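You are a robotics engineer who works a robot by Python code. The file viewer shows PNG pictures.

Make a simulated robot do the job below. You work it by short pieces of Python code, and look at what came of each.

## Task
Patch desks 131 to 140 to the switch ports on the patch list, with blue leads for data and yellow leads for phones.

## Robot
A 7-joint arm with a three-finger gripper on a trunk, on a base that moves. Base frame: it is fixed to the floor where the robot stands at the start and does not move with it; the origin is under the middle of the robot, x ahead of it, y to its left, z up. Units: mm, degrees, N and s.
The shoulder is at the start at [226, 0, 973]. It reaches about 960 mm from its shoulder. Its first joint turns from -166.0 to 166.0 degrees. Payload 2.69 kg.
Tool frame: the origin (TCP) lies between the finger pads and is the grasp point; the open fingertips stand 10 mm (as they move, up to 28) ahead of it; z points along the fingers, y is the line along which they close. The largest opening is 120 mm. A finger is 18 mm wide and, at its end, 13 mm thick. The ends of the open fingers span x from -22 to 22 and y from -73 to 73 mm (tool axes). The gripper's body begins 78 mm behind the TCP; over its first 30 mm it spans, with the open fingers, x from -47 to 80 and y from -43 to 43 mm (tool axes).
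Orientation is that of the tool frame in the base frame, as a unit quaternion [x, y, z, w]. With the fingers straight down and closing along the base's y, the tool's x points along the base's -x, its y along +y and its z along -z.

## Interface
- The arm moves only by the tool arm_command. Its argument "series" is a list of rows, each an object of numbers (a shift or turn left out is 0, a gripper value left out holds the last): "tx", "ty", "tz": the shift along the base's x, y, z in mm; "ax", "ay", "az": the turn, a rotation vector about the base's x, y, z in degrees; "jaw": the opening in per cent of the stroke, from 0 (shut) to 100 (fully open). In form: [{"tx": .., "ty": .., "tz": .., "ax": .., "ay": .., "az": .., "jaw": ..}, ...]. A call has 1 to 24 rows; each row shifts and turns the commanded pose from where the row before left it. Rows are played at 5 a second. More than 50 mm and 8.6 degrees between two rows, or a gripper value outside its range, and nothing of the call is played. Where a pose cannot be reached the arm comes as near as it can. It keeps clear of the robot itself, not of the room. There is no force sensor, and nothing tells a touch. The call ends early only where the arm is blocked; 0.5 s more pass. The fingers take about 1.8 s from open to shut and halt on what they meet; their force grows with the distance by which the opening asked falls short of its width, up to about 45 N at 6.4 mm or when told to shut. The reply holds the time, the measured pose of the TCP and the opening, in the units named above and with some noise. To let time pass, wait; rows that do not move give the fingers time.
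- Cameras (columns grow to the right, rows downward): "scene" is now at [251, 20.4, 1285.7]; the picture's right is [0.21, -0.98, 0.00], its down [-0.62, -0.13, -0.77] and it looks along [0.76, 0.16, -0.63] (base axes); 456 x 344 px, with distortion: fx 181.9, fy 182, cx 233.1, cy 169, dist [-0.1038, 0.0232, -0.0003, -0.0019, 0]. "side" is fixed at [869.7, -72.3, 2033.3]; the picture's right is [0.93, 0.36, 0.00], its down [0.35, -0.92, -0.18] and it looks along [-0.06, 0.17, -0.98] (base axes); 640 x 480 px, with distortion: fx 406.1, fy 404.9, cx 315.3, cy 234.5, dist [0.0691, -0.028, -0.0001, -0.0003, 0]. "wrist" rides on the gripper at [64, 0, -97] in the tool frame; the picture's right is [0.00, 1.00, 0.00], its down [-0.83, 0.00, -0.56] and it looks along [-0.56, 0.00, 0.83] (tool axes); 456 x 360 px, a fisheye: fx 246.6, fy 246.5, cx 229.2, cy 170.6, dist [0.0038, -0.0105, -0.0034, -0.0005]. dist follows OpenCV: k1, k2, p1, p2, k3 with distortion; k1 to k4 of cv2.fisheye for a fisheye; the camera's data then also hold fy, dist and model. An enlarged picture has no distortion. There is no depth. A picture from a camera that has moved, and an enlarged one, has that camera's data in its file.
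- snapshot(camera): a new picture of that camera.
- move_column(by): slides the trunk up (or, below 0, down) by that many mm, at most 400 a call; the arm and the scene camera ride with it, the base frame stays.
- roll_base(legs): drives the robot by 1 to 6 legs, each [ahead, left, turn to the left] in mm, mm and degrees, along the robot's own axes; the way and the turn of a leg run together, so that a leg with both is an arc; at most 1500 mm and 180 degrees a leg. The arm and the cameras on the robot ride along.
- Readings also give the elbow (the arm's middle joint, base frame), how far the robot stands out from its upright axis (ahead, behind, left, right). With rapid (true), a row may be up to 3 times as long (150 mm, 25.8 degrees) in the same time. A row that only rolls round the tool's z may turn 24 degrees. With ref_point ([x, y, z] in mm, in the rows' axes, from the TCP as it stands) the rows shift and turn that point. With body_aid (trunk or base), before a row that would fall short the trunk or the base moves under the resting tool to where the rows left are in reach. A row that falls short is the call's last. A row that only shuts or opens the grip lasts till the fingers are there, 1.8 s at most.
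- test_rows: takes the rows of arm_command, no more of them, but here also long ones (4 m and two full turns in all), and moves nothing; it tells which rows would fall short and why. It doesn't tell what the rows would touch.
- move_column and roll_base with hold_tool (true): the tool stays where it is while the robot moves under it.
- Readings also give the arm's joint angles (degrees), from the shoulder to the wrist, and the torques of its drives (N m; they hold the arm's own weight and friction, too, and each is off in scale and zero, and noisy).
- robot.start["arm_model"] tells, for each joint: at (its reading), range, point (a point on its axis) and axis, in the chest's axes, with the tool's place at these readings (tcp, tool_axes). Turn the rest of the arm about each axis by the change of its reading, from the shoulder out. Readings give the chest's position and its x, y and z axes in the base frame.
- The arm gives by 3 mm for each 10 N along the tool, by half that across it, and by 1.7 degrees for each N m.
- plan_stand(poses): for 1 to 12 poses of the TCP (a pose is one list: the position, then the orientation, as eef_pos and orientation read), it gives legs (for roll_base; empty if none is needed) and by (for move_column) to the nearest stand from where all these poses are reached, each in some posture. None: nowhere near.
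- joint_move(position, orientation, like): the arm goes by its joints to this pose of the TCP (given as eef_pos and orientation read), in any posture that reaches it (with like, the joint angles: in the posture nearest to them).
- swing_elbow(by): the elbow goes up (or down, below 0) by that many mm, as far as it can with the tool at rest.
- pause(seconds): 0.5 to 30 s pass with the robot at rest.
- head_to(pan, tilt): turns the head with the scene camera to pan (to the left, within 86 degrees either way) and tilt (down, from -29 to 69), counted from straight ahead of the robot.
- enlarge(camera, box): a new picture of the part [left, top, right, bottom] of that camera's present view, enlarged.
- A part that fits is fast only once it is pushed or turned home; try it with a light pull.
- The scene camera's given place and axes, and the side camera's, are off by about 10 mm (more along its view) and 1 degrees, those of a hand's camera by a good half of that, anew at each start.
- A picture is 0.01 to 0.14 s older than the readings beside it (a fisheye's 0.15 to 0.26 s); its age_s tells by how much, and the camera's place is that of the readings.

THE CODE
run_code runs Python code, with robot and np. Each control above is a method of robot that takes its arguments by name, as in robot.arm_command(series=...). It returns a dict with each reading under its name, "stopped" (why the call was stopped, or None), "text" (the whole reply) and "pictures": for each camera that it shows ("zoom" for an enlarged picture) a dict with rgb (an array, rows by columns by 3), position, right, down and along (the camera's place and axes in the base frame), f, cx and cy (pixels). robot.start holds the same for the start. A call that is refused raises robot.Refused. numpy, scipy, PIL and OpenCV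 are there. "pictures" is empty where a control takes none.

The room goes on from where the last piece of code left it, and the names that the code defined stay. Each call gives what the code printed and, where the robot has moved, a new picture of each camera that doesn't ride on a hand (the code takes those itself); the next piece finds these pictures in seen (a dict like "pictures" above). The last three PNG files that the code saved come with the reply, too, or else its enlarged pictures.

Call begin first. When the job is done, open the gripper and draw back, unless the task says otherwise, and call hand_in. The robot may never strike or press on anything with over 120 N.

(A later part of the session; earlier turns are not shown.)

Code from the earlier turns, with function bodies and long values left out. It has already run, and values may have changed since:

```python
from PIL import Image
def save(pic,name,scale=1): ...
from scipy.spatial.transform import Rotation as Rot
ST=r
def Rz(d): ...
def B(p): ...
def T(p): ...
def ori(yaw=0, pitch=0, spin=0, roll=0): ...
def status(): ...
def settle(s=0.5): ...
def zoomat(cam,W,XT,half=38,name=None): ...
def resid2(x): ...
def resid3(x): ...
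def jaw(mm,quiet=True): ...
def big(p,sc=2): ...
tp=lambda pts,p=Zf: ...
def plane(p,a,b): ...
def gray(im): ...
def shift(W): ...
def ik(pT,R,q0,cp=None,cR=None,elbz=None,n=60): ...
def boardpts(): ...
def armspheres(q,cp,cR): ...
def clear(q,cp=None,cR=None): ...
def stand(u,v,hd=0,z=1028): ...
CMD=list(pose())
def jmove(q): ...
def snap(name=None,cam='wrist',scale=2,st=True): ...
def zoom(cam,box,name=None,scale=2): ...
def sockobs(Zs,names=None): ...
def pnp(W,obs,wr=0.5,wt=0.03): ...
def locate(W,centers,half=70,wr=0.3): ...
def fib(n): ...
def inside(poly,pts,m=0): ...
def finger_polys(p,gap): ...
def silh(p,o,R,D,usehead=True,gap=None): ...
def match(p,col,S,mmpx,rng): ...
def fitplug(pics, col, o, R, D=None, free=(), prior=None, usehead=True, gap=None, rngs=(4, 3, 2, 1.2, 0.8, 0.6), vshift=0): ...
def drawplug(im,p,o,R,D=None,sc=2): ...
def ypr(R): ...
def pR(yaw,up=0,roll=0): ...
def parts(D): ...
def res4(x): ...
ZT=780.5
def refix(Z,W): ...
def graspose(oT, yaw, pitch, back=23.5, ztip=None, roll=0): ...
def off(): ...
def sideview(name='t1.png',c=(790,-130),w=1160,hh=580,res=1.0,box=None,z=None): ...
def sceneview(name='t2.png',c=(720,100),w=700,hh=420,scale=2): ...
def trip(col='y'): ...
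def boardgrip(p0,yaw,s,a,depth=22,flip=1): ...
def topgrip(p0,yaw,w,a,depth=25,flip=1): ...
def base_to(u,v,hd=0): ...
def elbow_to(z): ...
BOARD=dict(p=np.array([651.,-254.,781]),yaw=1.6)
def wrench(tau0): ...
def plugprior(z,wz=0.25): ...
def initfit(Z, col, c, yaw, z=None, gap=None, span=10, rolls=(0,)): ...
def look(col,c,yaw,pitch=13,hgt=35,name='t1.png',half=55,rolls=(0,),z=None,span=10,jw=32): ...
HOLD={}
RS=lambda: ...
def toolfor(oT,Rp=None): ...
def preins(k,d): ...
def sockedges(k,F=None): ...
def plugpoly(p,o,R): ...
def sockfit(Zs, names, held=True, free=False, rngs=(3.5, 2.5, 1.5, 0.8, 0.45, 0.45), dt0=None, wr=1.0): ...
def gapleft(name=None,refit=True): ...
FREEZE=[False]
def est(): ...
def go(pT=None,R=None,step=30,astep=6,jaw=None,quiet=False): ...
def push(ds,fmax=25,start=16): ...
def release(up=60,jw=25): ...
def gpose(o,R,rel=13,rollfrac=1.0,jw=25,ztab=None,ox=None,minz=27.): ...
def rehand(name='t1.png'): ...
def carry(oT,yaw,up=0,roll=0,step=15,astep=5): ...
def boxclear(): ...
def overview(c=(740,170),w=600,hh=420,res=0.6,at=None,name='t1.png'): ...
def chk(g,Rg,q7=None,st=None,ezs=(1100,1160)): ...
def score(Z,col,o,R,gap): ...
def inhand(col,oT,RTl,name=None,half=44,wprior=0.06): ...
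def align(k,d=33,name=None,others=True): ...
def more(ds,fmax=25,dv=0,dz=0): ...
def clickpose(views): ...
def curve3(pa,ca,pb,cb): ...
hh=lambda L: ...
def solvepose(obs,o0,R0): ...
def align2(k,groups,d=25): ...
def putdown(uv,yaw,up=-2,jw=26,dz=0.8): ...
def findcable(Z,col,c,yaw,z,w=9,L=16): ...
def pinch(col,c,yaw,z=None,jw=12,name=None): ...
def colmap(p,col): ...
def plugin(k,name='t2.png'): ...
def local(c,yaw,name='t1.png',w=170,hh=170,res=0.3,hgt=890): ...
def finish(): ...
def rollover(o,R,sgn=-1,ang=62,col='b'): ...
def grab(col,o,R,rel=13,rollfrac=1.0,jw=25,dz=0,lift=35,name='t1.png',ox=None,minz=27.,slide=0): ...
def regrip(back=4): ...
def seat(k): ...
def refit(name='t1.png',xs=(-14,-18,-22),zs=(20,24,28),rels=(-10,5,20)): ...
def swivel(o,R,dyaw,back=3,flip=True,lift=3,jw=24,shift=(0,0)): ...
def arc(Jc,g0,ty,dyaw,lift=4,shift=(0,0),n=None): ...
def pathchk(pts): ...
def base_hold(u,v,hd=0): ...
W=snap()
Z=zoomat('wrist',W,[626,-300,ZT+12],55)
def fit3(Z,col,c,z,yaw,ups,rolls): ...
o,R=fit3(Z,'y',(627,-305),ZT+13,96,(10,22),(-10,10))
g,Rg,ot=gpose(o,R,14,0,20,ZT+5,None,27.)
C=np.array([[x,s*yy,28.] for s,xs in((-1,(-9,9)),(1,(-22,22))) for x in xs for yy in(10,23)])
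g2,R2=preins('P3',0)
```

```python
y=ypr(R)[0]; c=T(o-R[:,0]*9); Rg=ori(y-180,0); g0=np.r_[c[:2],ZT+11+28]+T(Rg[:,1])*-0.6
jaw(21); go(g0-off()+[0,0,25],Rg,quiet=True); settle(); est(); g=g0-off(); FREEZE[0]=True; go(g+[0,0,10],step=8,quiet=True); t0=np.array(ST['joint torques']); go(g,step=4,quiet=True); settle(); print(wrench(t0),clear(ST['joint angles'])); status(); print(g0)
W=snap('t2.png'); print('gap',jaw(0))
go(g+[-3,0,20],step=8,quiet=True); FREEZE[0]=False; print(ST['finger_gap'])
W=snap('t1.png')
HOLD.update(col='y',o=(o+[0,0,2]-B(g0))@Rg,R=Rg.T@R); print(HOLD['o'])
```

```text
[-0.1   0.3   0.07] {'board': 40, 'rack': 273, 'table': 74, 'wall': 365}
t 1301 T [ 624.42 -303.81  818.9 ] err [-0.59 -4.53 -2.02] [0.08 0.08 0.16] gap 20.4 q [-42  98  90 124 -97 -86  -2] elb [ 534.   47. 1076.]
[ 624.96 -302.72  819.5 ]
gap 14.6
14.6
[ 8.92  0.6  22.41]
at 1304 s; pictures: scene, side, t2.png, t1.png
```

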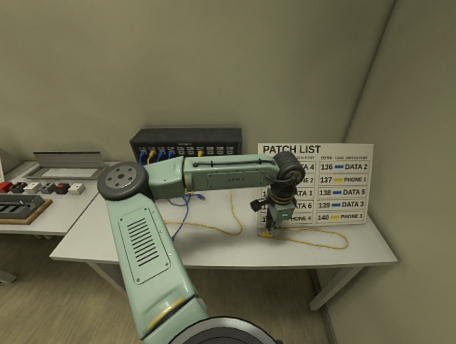

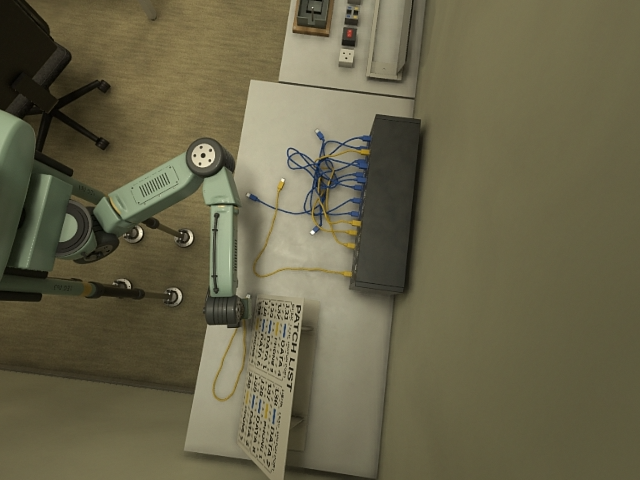

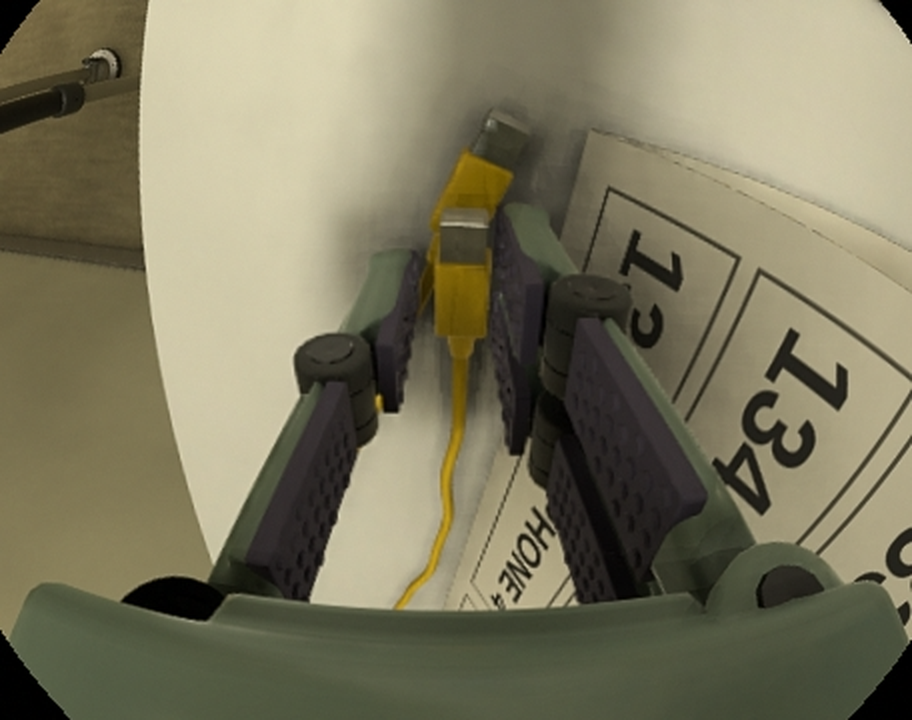

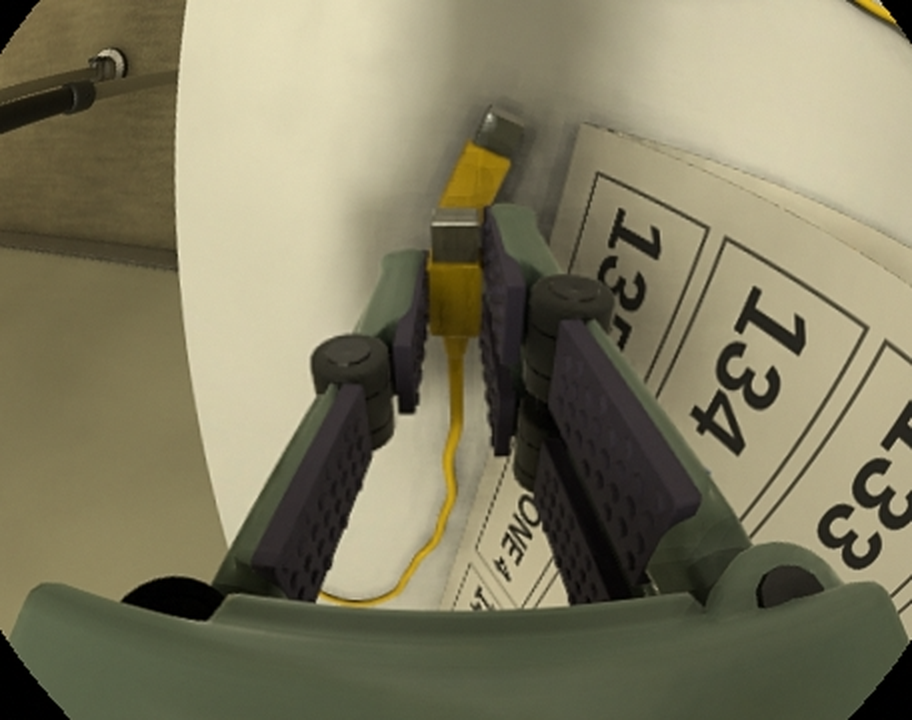

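```python
go([630,-225,850],ori(-90,0),step=10,quiet=True)
sceneview('t1.png',c=(640,-340),w=560,hh=280)
go([665,-160,850],ori(-115,0),step=10,quiet=True); print(clear(ST['joint angles']))
sceneview('t2.png',c=(640,-300),w=560,hh=280)
```

```text
{'board': 63, 'rack': 206, 'table': 102, 'wall': 356}
at 1309 s; pictures: scene, side, t1.png, t2.png
```

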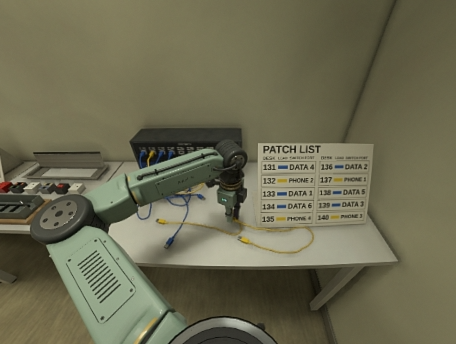

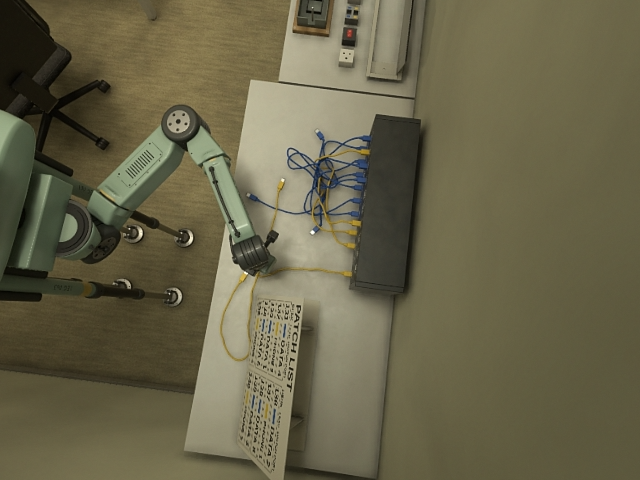

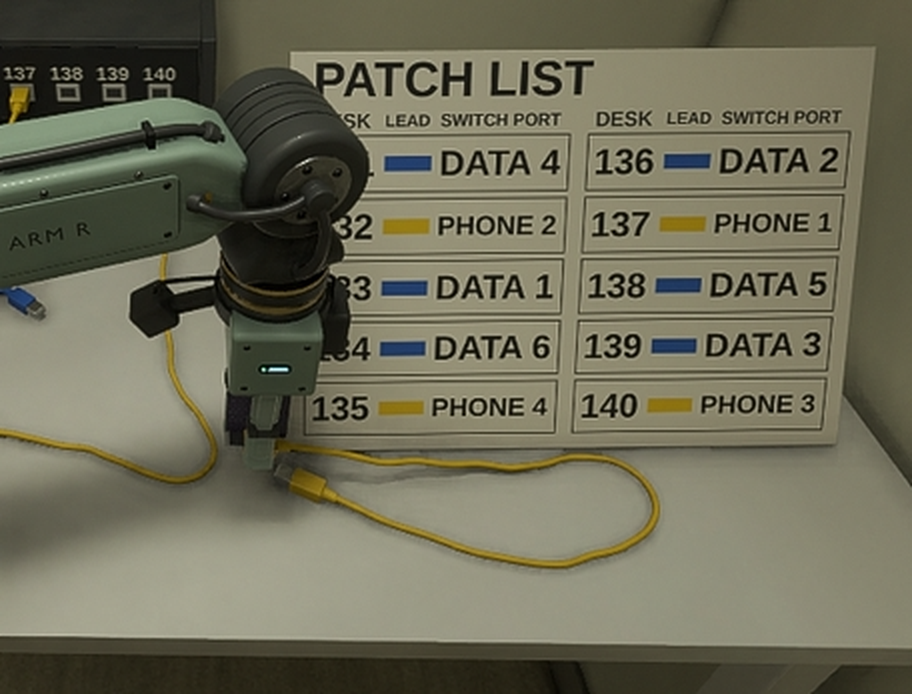

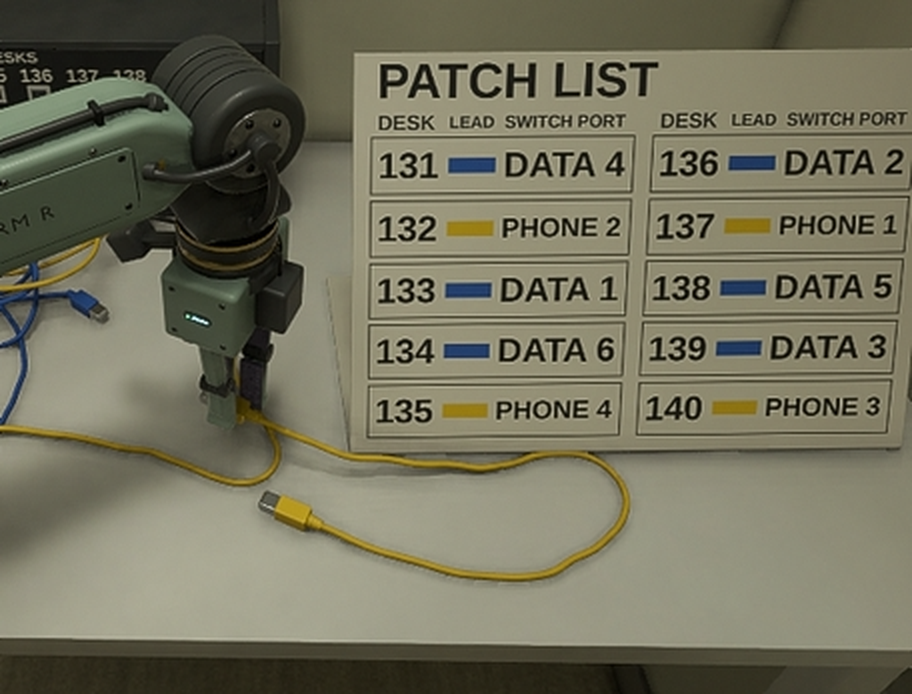

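```python
go([715,-110,845],ori(-128,0),step=10,quiet=True)
carry([752,-85,805],48,step=8); settle(); est()
putdown((750,-87),48,up=0,dz=1.0)
go(T(CMD[0])+[0,0,25],ori(-40,0),quiet=True); elbow_to(1130)
o,R=look('y',(742,-96),48,pitch=13,name='t2.png',span=14); print(clear(ST['joint angles']))
sceneview('t1.png',c=(680,-220),w=560,hh=380)
```

```text
t 1324 T [ 729.13 -112.68  849.2 ] err [-0.94 -3.43  1.17] [-0.21 -0.39  0.14] gap 31.9 q [ -59  109   95  115  -92  -80 -104] elb [ 452.  109. 1144.]
plug [749.81 -83.03 783.7 ] [51.06 -2.   -0.09] (138, 0.032)
{'board': 70, 'rack': 163, 'table': 99, 'wall': 313}
at 1325 s; pictures: scene, side, t2.png, t1.png
```

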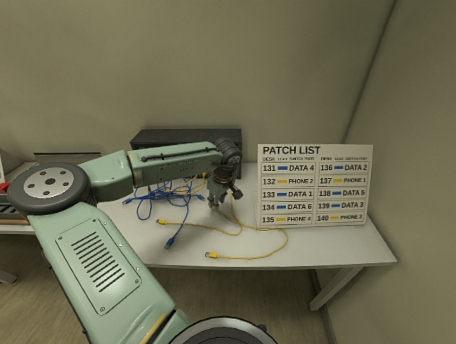

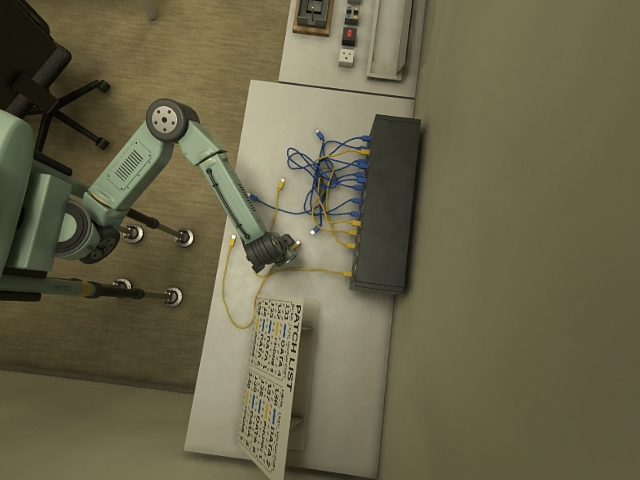

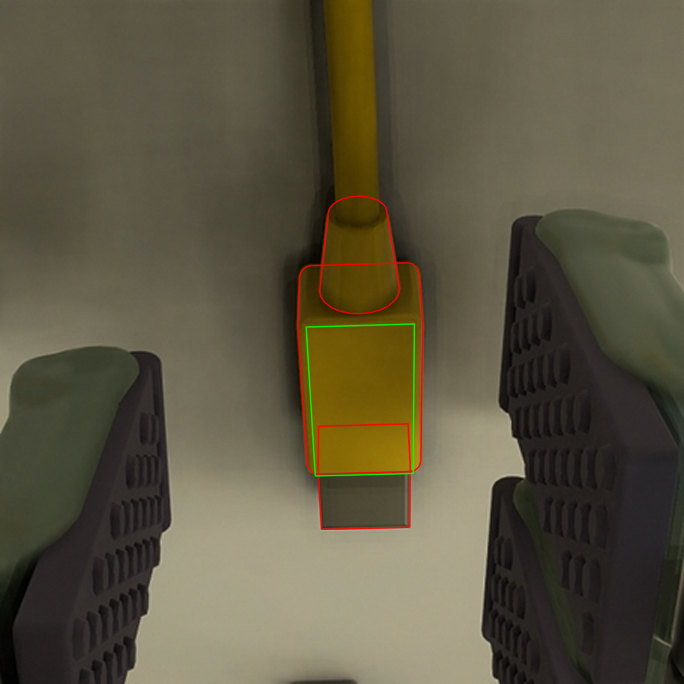

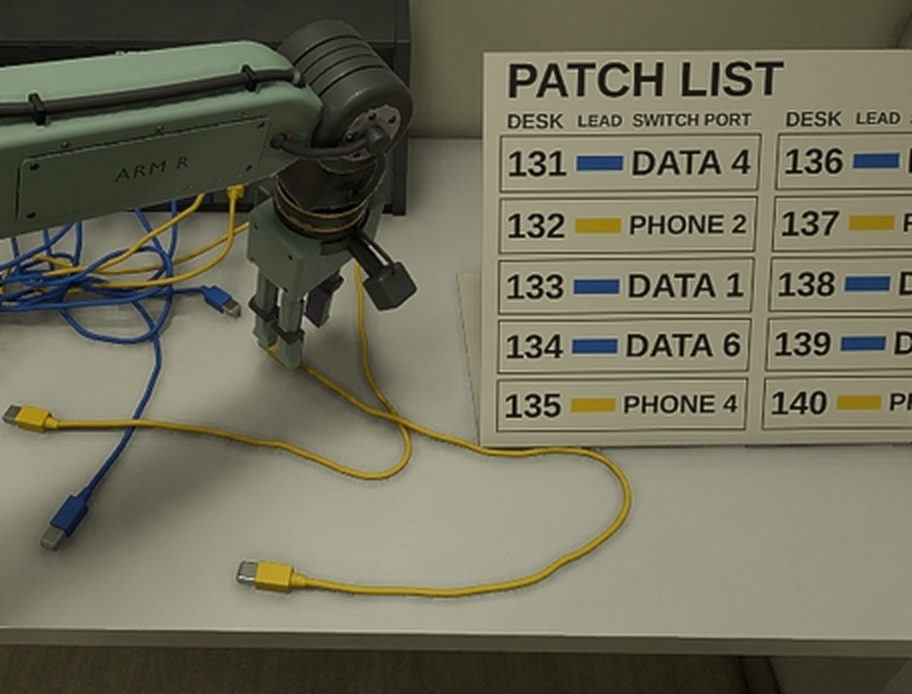

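```python
grab('y',o,R,rel=14,rollfrac=0,lift=30)
carry([800,-100,850],25,step=10); carry([855,-117,865],0,step=10); print(clear(ST['joint angles']), boxclear())
sideview('t2.png',c=(720,-120),w=560,hh=460,res=0.7)
```

```text
low -2.9 grip [-22.76   0.6   32.4 ]
down force [ 0.1 -0.5 -4.9] gap 14.8
inhand [-21.76   0.68  32.74] score [np.float64(0.71), np.float64(0.7), np.float64(0.7), np.float64(0.69), np.float64(0.35)] (119, 0.062) gap 14.8
rel [-0.17 14.07 -0.38]
{'board': 88, 'rack': 74, 'table': 142, 'wall': 224} (np.float64(-3.4), np.float64(-0.9))
at 1334 s; pictures: scene, side, t1.png, t2.png
```

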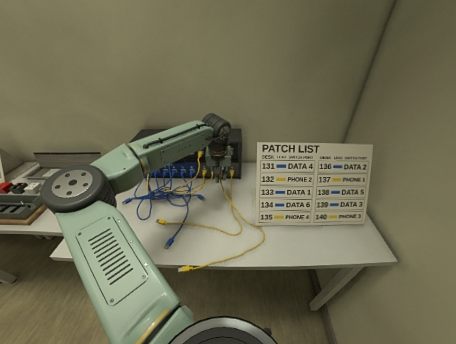

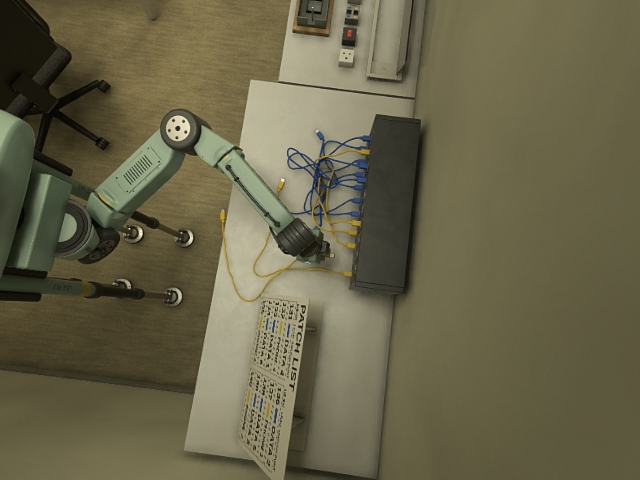

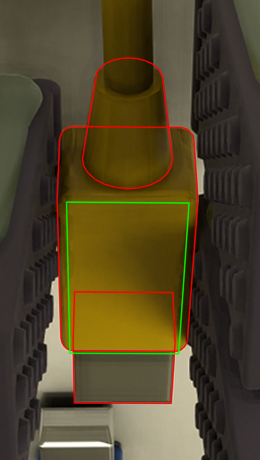

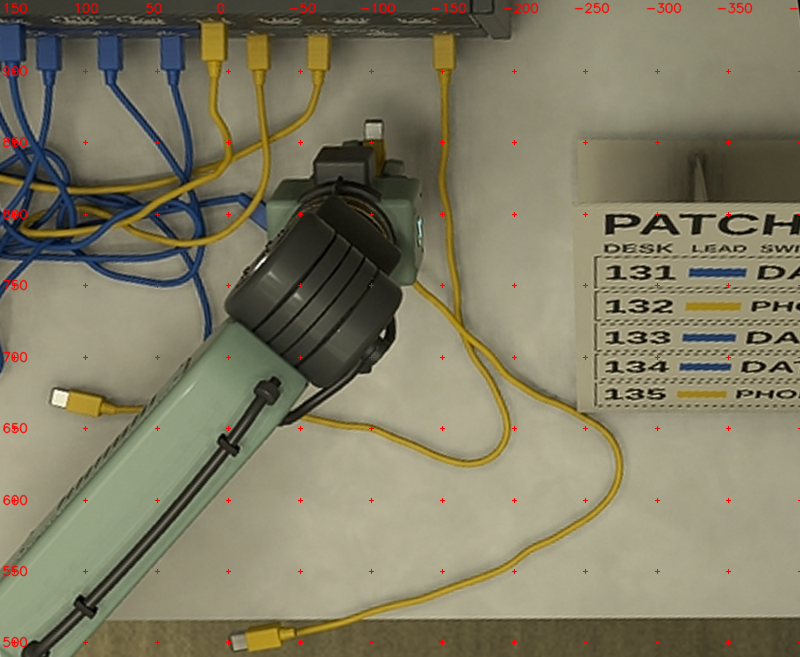

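```python
S=snap(cam='scene'); ZS=zoomat('scene',S,[655,-255,785],22); save(ZS,'t1.png',1.6)
sceneview('t2.png',c=(600,-150),w=420,hh=240)
rehand('t3.png')
```

```text
inhand [-21.69   0.72  32.7 ] score [np.float64(0.68), np.float64(0.68), np.float64(0.68), np.float64(0.68), np.float64(0.53)] (107, 0.058) gap 14.8
rel [-0.18 13.94  0.12]
at 1338 s; pictures: scene, side, t1.png, t2.png, t3.png
```

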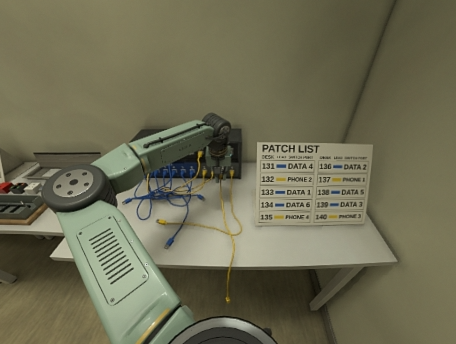

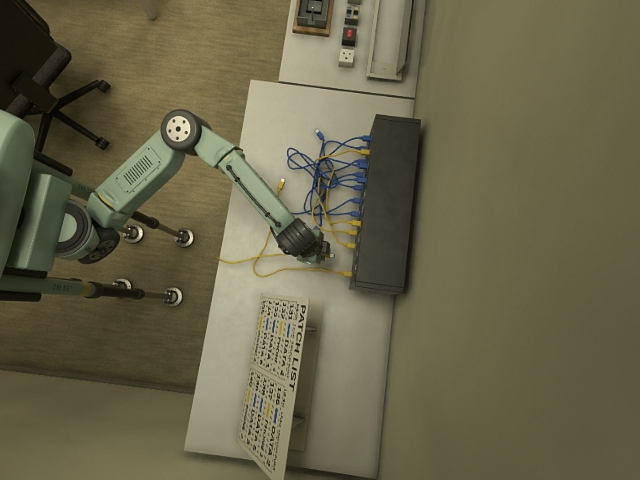

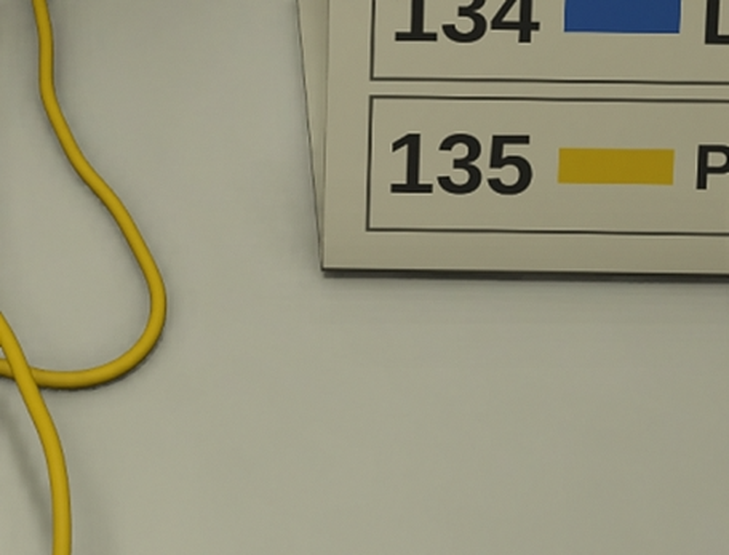

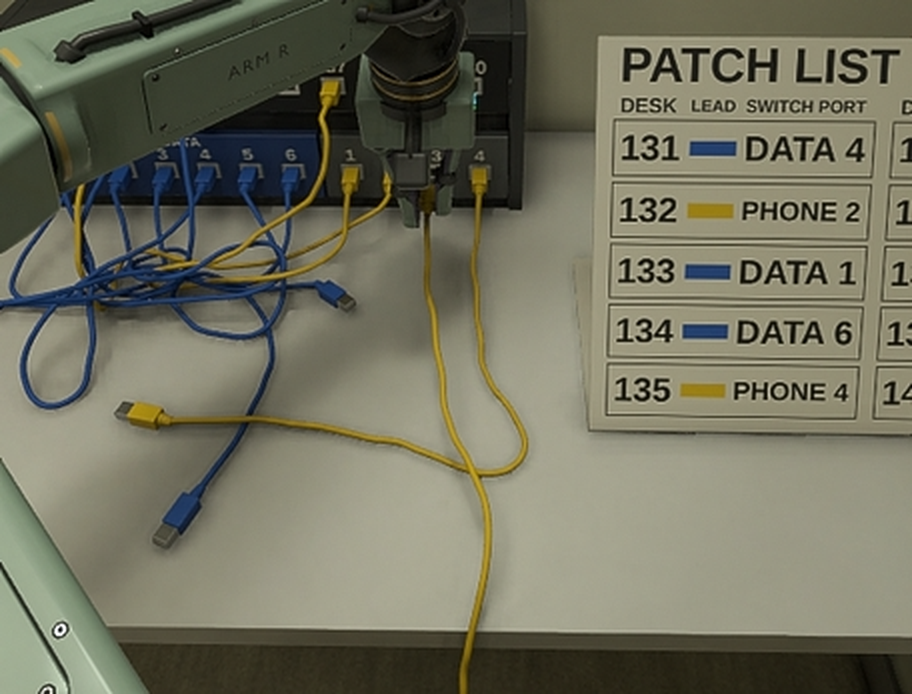

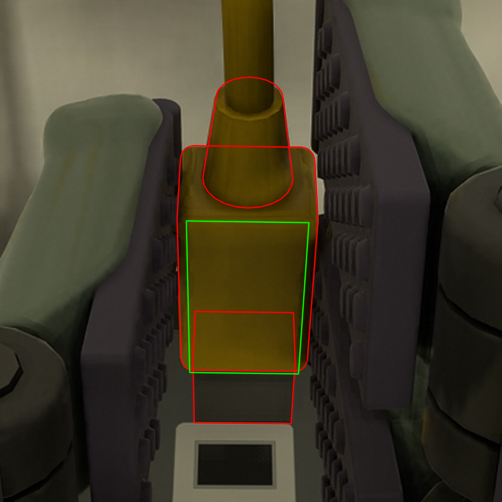

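```python
BOARD['p']=np.array([668.,-252,781]); BOARD['yaw']=-0.8
seat('P3')
status(); print(clear(ST['joint angles']))
```

```text
inhand [-21.65   0.7   32.66] score [np.float64(0.69), np.float64(0.69), np.float64(0.69), np.float64(0.68), np.float64(0.54)] (108, 0.057) gap 14.8
rel [-0.21 13.96  0.14]
box/finger beyond face (np.float64(-3.0), np.float64(-0.8))
{'board': 91, 'rack': 33, 'table': 116, 'wall': 183}
plug in hand moved [ 0.14 -0.08 -0.12] [-0.11 -0.06 -0.53] (90, 0.061)
cam corr [ 2.24 -0.07  0.04] [-0.07 -0.    0.03] ({'P3': 71}, 0.056)
plug vs socket [-30.37  -0.46   0.41] ypr [-0.09  0.11 -0.38] tilt 0.0
F -11:[ 1  0 -1] -8:[3 0 0] -4:[ 7 -1  0] -1:[9 0 0] 1.5:[8 0 0] 3.5:[15  0 -1] gap 14.8
gap left 0.0 slip [ 0.5 -0.1  0.2] [-0.6  2.4  0.4]
F 0:[4 0 1] -2:[0 1 1] gap 14.8
gap left 0.2 slip [ 0.6 -0.1  0.2] [-0.6  2.5  0.5]
P3 done
t 1357 T [ 874.9  -116.98  912.8 ] err [-0.46 -2.08 -1.2 ] [-0.29 -0.27 -0.01] gap 25.2 q [-48 105  90  84 -96 -80 -38] elb [ 510.   65. 1122.]
{'board': 95, 'rack': 26, 'table': 166, 'wall': 176}
at 1357 s; pictures: scene, side, t2.png
```

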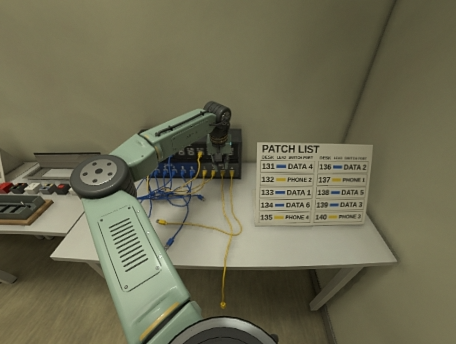

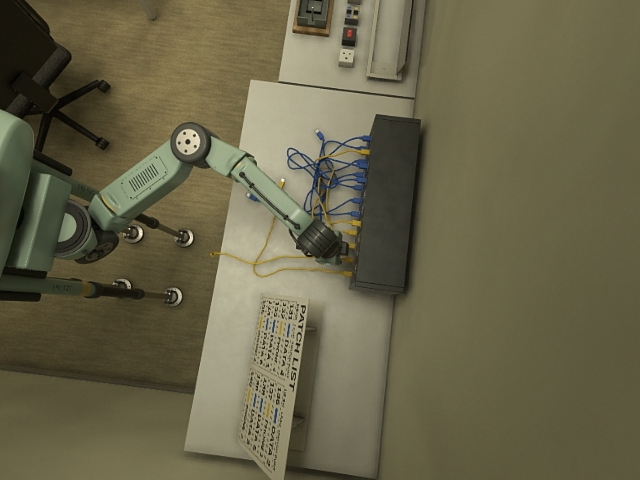

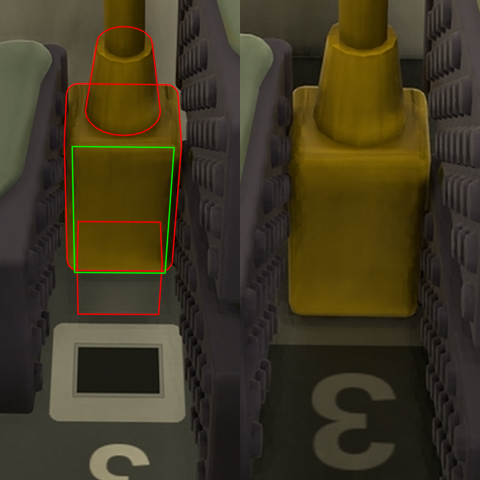

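```python
go([820,-100,930],ori(0,5),quiet=True); go([772,-62,880],ori(50,8),jaw=34/1.2,quiet=True); status(); print(clear(ST['joint angles']))
W=snap('t2.png'); Z=zoomat('wrist',W,[800,-28,ZT+6],50)
o,R,q=initfit(Z,'b',(800,-28),-130,None,ST['finger_gap'],12,(0,)); print(T(o),ypr(R),q)
Image.fromarray(drawplug(big(Z,1.5),Z,o,R,sc=1.5)).save('t1.png')
```

```text
t 1360 T [770.19 -65.09 877.4 ] err [-1.81 -3.09 -2.6 ] [ 0.07 -0.04 -0.09] gap 34.5 q [-60 107  92 100 -98 -85 -90] elb [ 451.  111. 1132.]
{'board': 110, 'rack': 116, 'table': 132, 'wall': 266}
[796.28 -38.7  784.93] [-127.3     0.45    0.43] (109, 0.044)
at 1361 s; pictures: scene, side, t2.png, t1.png
```

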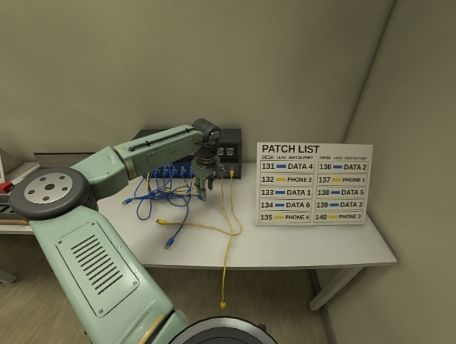

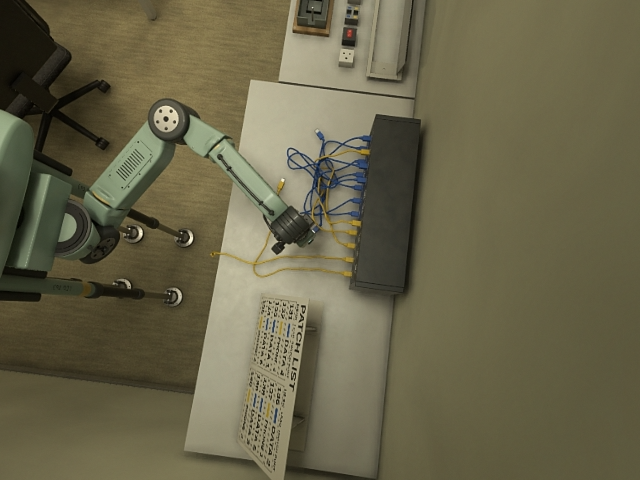

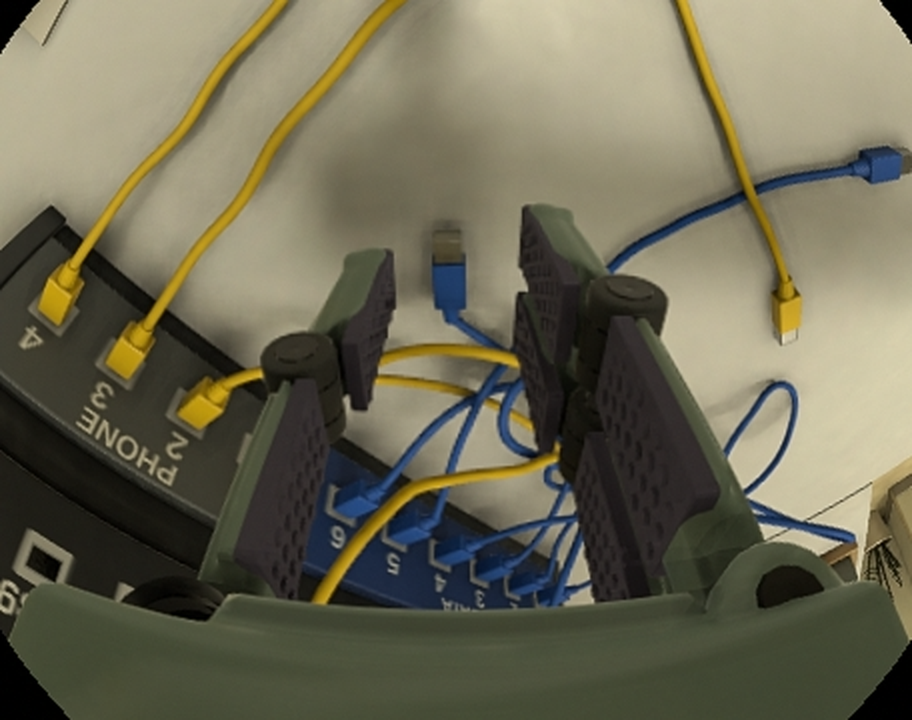

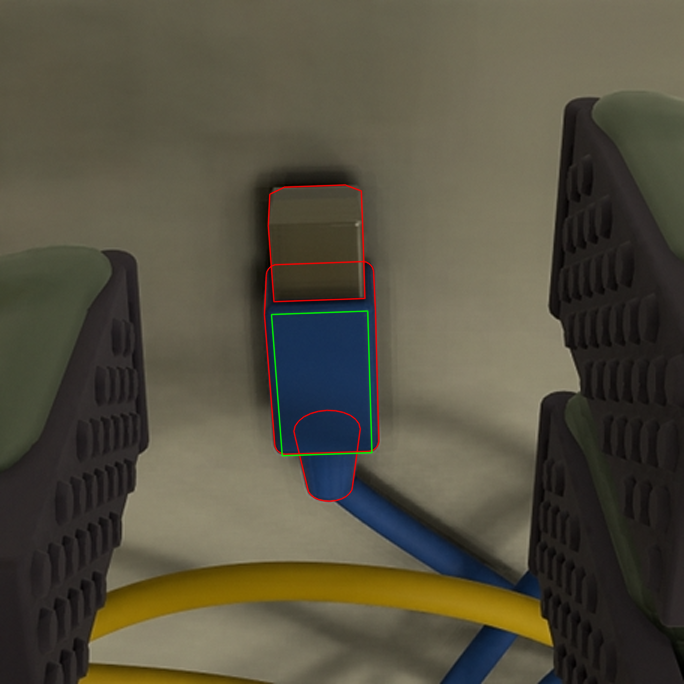

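```python
y=ypr(R)[0]; c=T(o-R[:,0]*5); Rg=ori(y+180,3); g0=np.r_[c[:2],ZT+4]-T(Rg[:,2])*26.5+T(Rg[:,1])*-0.6
go(g0-off()+[-4,-5,35],Rg,jaw=24/1.2,quiet=True); jaw(24); settle(); est(); g=g0-off(); FREEZE[0]=True; go(g+[-1,-1,10],step=8,quiet=True); t0=np.array(ST['joint torques']); go(g,step=4,quiet=True); settle(); print(wrench(t0)); print('gap',jaw(0))
HOLD.update(col='b',o=(o+[0,0,1.5]-B(g0))@Rg,R=Rg.T@R); print(HOLD['o'])
go(g+[-8,-12,8],step=6,quiet=True); t0=np.array(ST['joint torques'])
go(g+[-40,-40,12],step=8,quiet=True); go(g+[-85,-60,12],ori(35,3),step=8,quiet=True); settle(); print(wrench(t0),ST['finger_gap']); FREEZE[0]=False
W=snap('t1.png'); sceneview('t2.png',c=(760,20),w=560,hh=360)
```

```text
[-0.37  0.08  0.06]
gap 14.6
[ 4.89  0.6  24.32]
[ 0.56 -0.55 -3.45] 14.6
at 1371 s; pictures: scene, side, t1.png, t2.png
```

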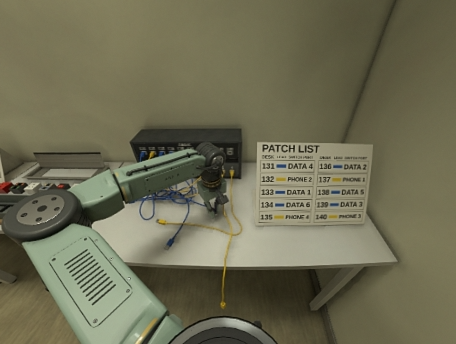

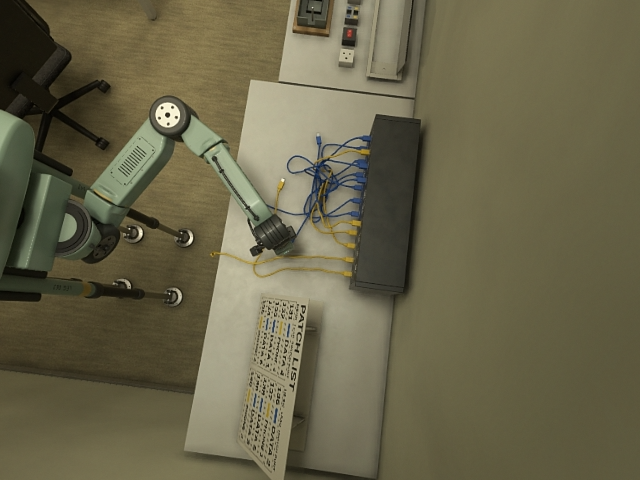

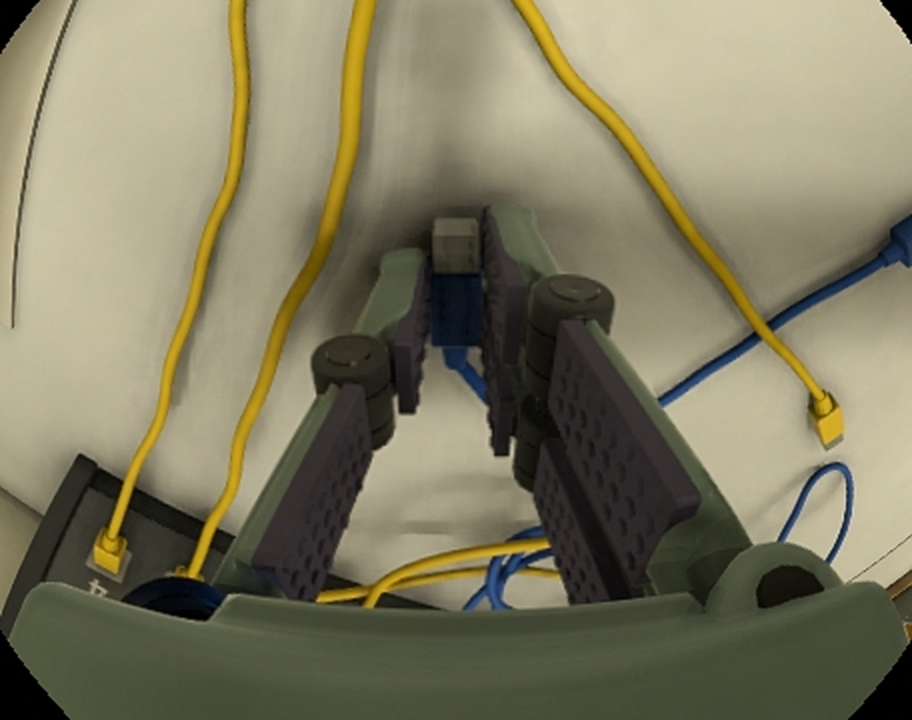

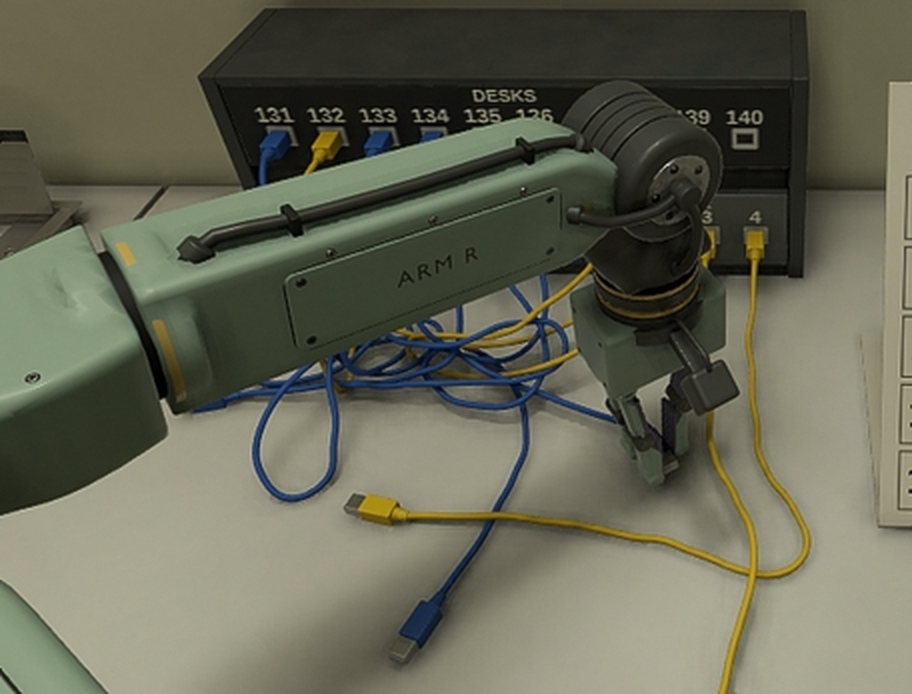

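```python
putdown((716,-92),-118,up=0,dz=0.8)
go(T(CMD[0])+[0,10,60],ori(20,0),quiet=True); go([760,40,1010],ori(0,0),quiet=True); elbow_to(1150)
overview(c=(770,100),w=460,hh=320,res=0.42,at=[800,100,1020],name='t1.png')
sceneview('t2.png',c=(760,80),w=560,hh=360)
```

```text
at 1381 s; pictures: scene, side, t1.png, t2.png
```

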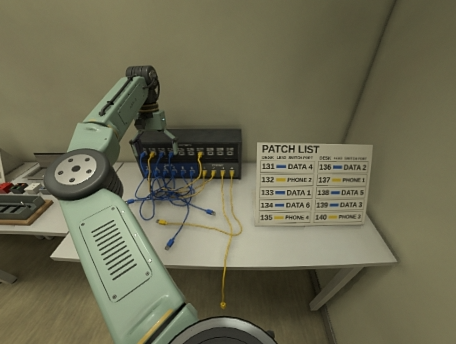

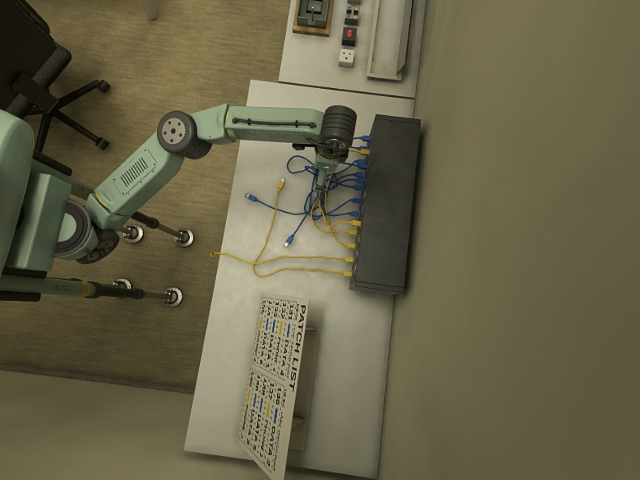

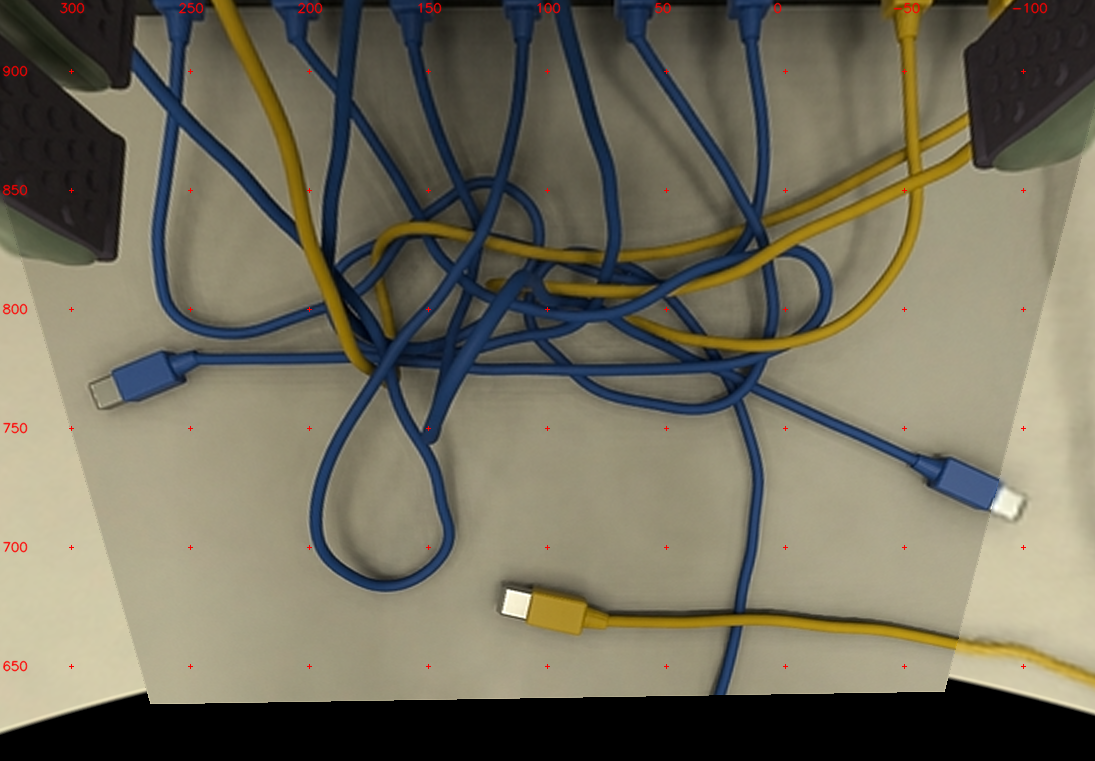

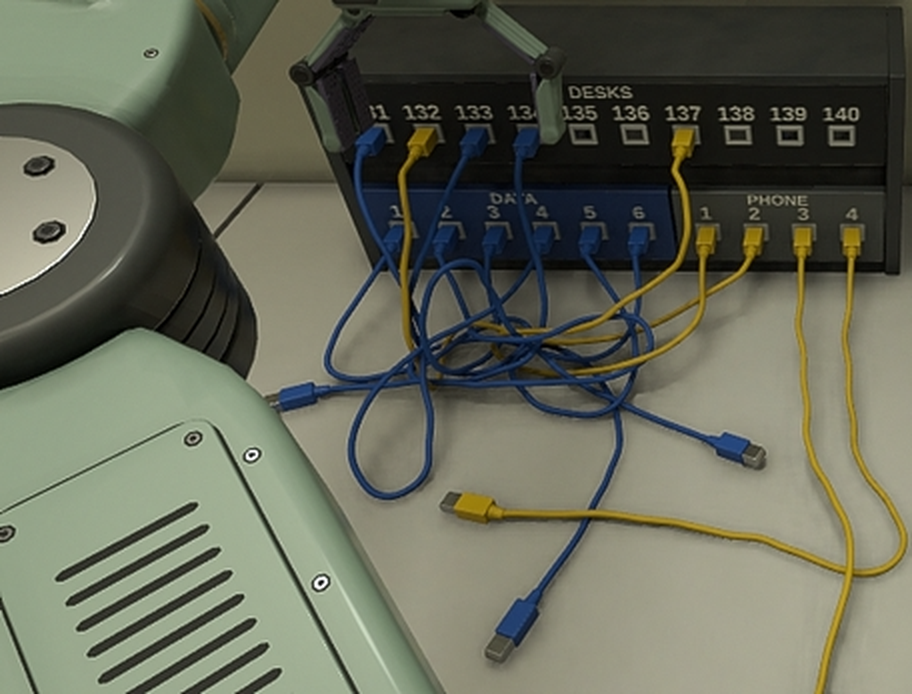

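```python
go([720,20,1060],ori(0,0),jaw=32/1.2,quiet=True)
g,Rg=graspose(np.r_[772,270,ZT+6]+Rz(108)@[11.8,0,0],108,8)
for st in [(45,0),(45,60)]: chk(g,Rg,-120,st,ezs=(1130,)); chk(np.array([720,400,830.]),ori(110,8),-120,st,ezs=(1130,))
base_to(45,30); elbow_to(1160)
go([750,250,1000],ori(70,5),quiet=True); go([765,258,930],ori(108,8),quiet=True)
o,R=look('b',(772,270),108,pitch=8,name='t2.png'); W=snap('t1.png')
```

```text
(45, 0) 1130 [ -66  106  106   89 -101  -79 -128] err 0.0 margin 18 {'board': 407, 'rack': 96, 'table': 65, 'wall': 242}
(45, 0) 1130 [ -78  106  106   82 -101  -80 -111] err 0.0 margin 18 {'board': 518, 'rack': 158, 'table': 83, 'wall': 298}
(45, 60) 1130 [ -63  106  105   94 -100  -81 -136] err 0.0 margin 18 {'board': 407, 'rack': 96, 'table': 65, 'wall': 242}
(45, 60) 1130 [ -78  106  102   91  -99  -82 -121] err 0.0 margin 18 {'board': 548, 'rack': 158, 'table': 83, 'wall': 298}
base [48.56 31.44] 0.10000000000000142
t 1385 T [ 745.61  212.45 1060.  ] err [0. 0. 0.] [0. 0. 0.] gap 32.0 q [ -69  112   73   86 -112 -107  -24] elb [ 422.  325. 1176.]
t 1391 T [776.78 254.24 844.9 ] err [ 0.07 -1.28 -1.69] [0.08 0.12 0.07] gap 32.0 q [ -66  105   98   92  -99  -88 -132] elb [ 448.  337. 1120.]
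plug [768.14 278.23 783.47] [112.16  -3.79  -0.13] (142, 0.066)
at 1392 s; pictures: scene, side, t2.png, t1.png
```

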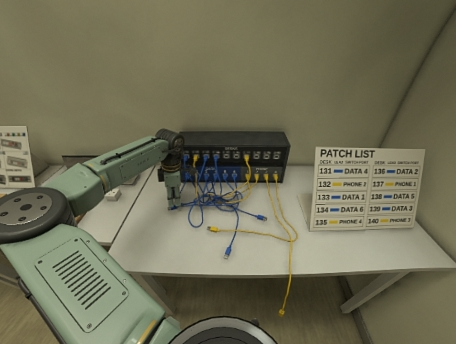

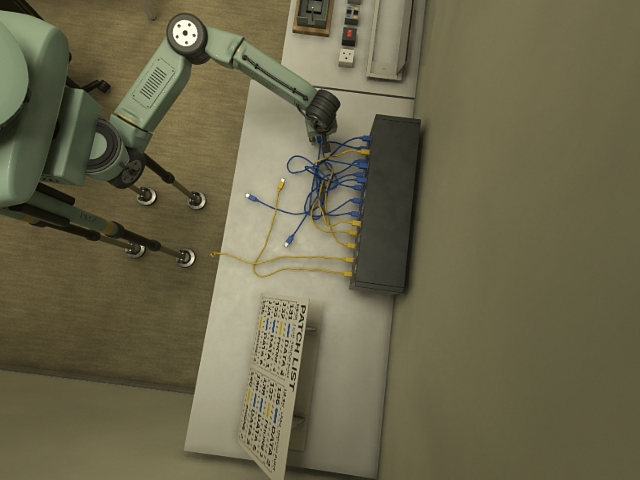

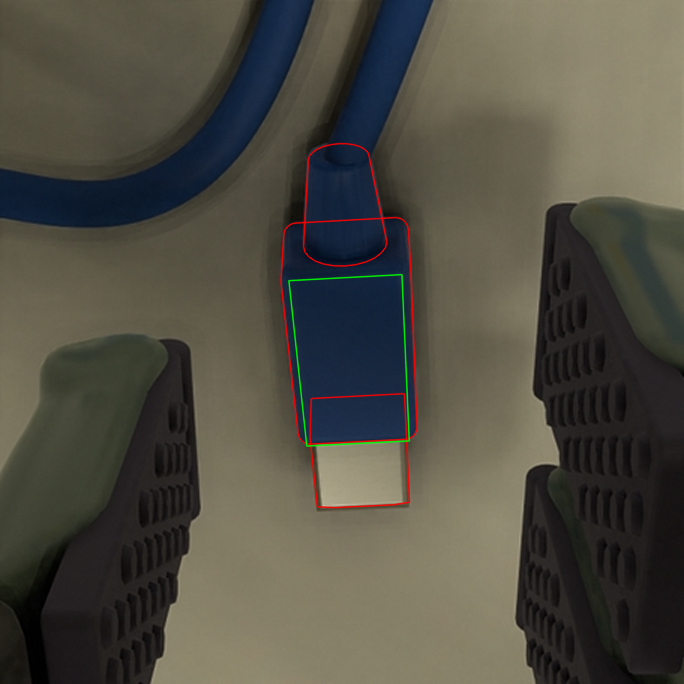

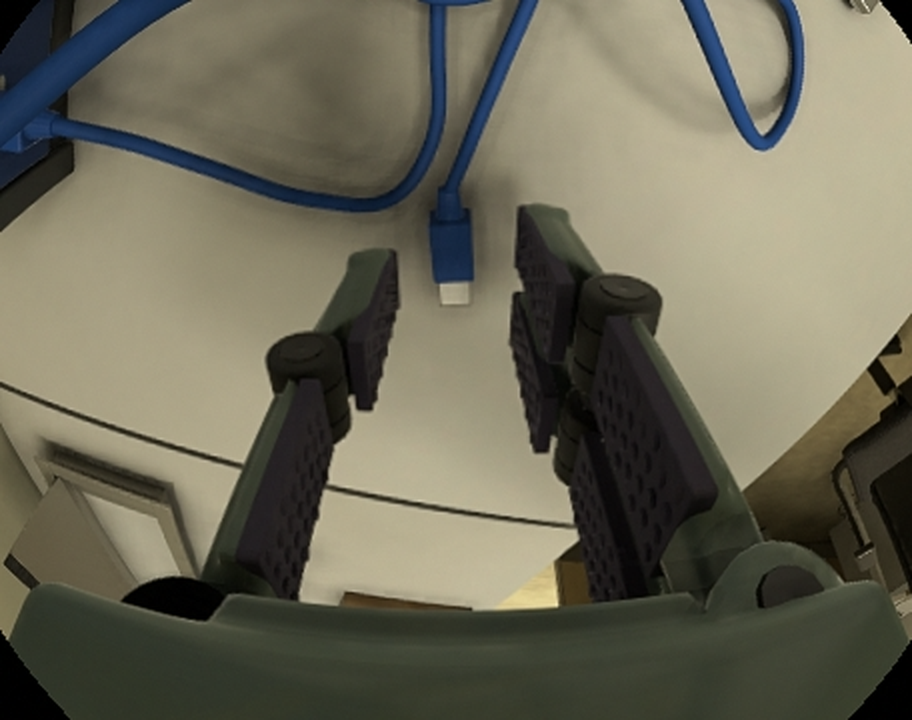

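```python
grab('b',o,R,rel=8,minz=25,lift=12,jw=23,slide=3)
settle(); t0=np.array(ST['joint torques'])
for p in ([755,330,803],[740,380,810],[725,425,820]):
    carry(p,105,step=8); settle(); print(p,wrench(t0).round(1),ST['finger_gap']); t0=np.array(ST['joint torques'])
sceneview('t2.png',c=(760,150),w=640,hh=360)
```

```text
low -3.1 grip [-24.01   0.6   26.6 ]
down force [ 0.3 -1.2 -0.4] gap 15.1
inhand [-23.19   0.72  26.22] score [np.float64(0.73), np.float64(0.73), np.float64(0.73), np.float64(0.67), np.float64(0.66)] (118, 0.06) gap 15.1
rel [ 0.07  6.93 -0.2 ]
[755, 330, 803] [-1.1  0.4  0.2] 15.1
[740, 380, 810] [0.1 0.5 1.3] 15.1
[725, 425, 820] [-0.2  1.3 -0.2] 15.1
at 1405 s; pictures: scene, side, t1.png, t2.png
```

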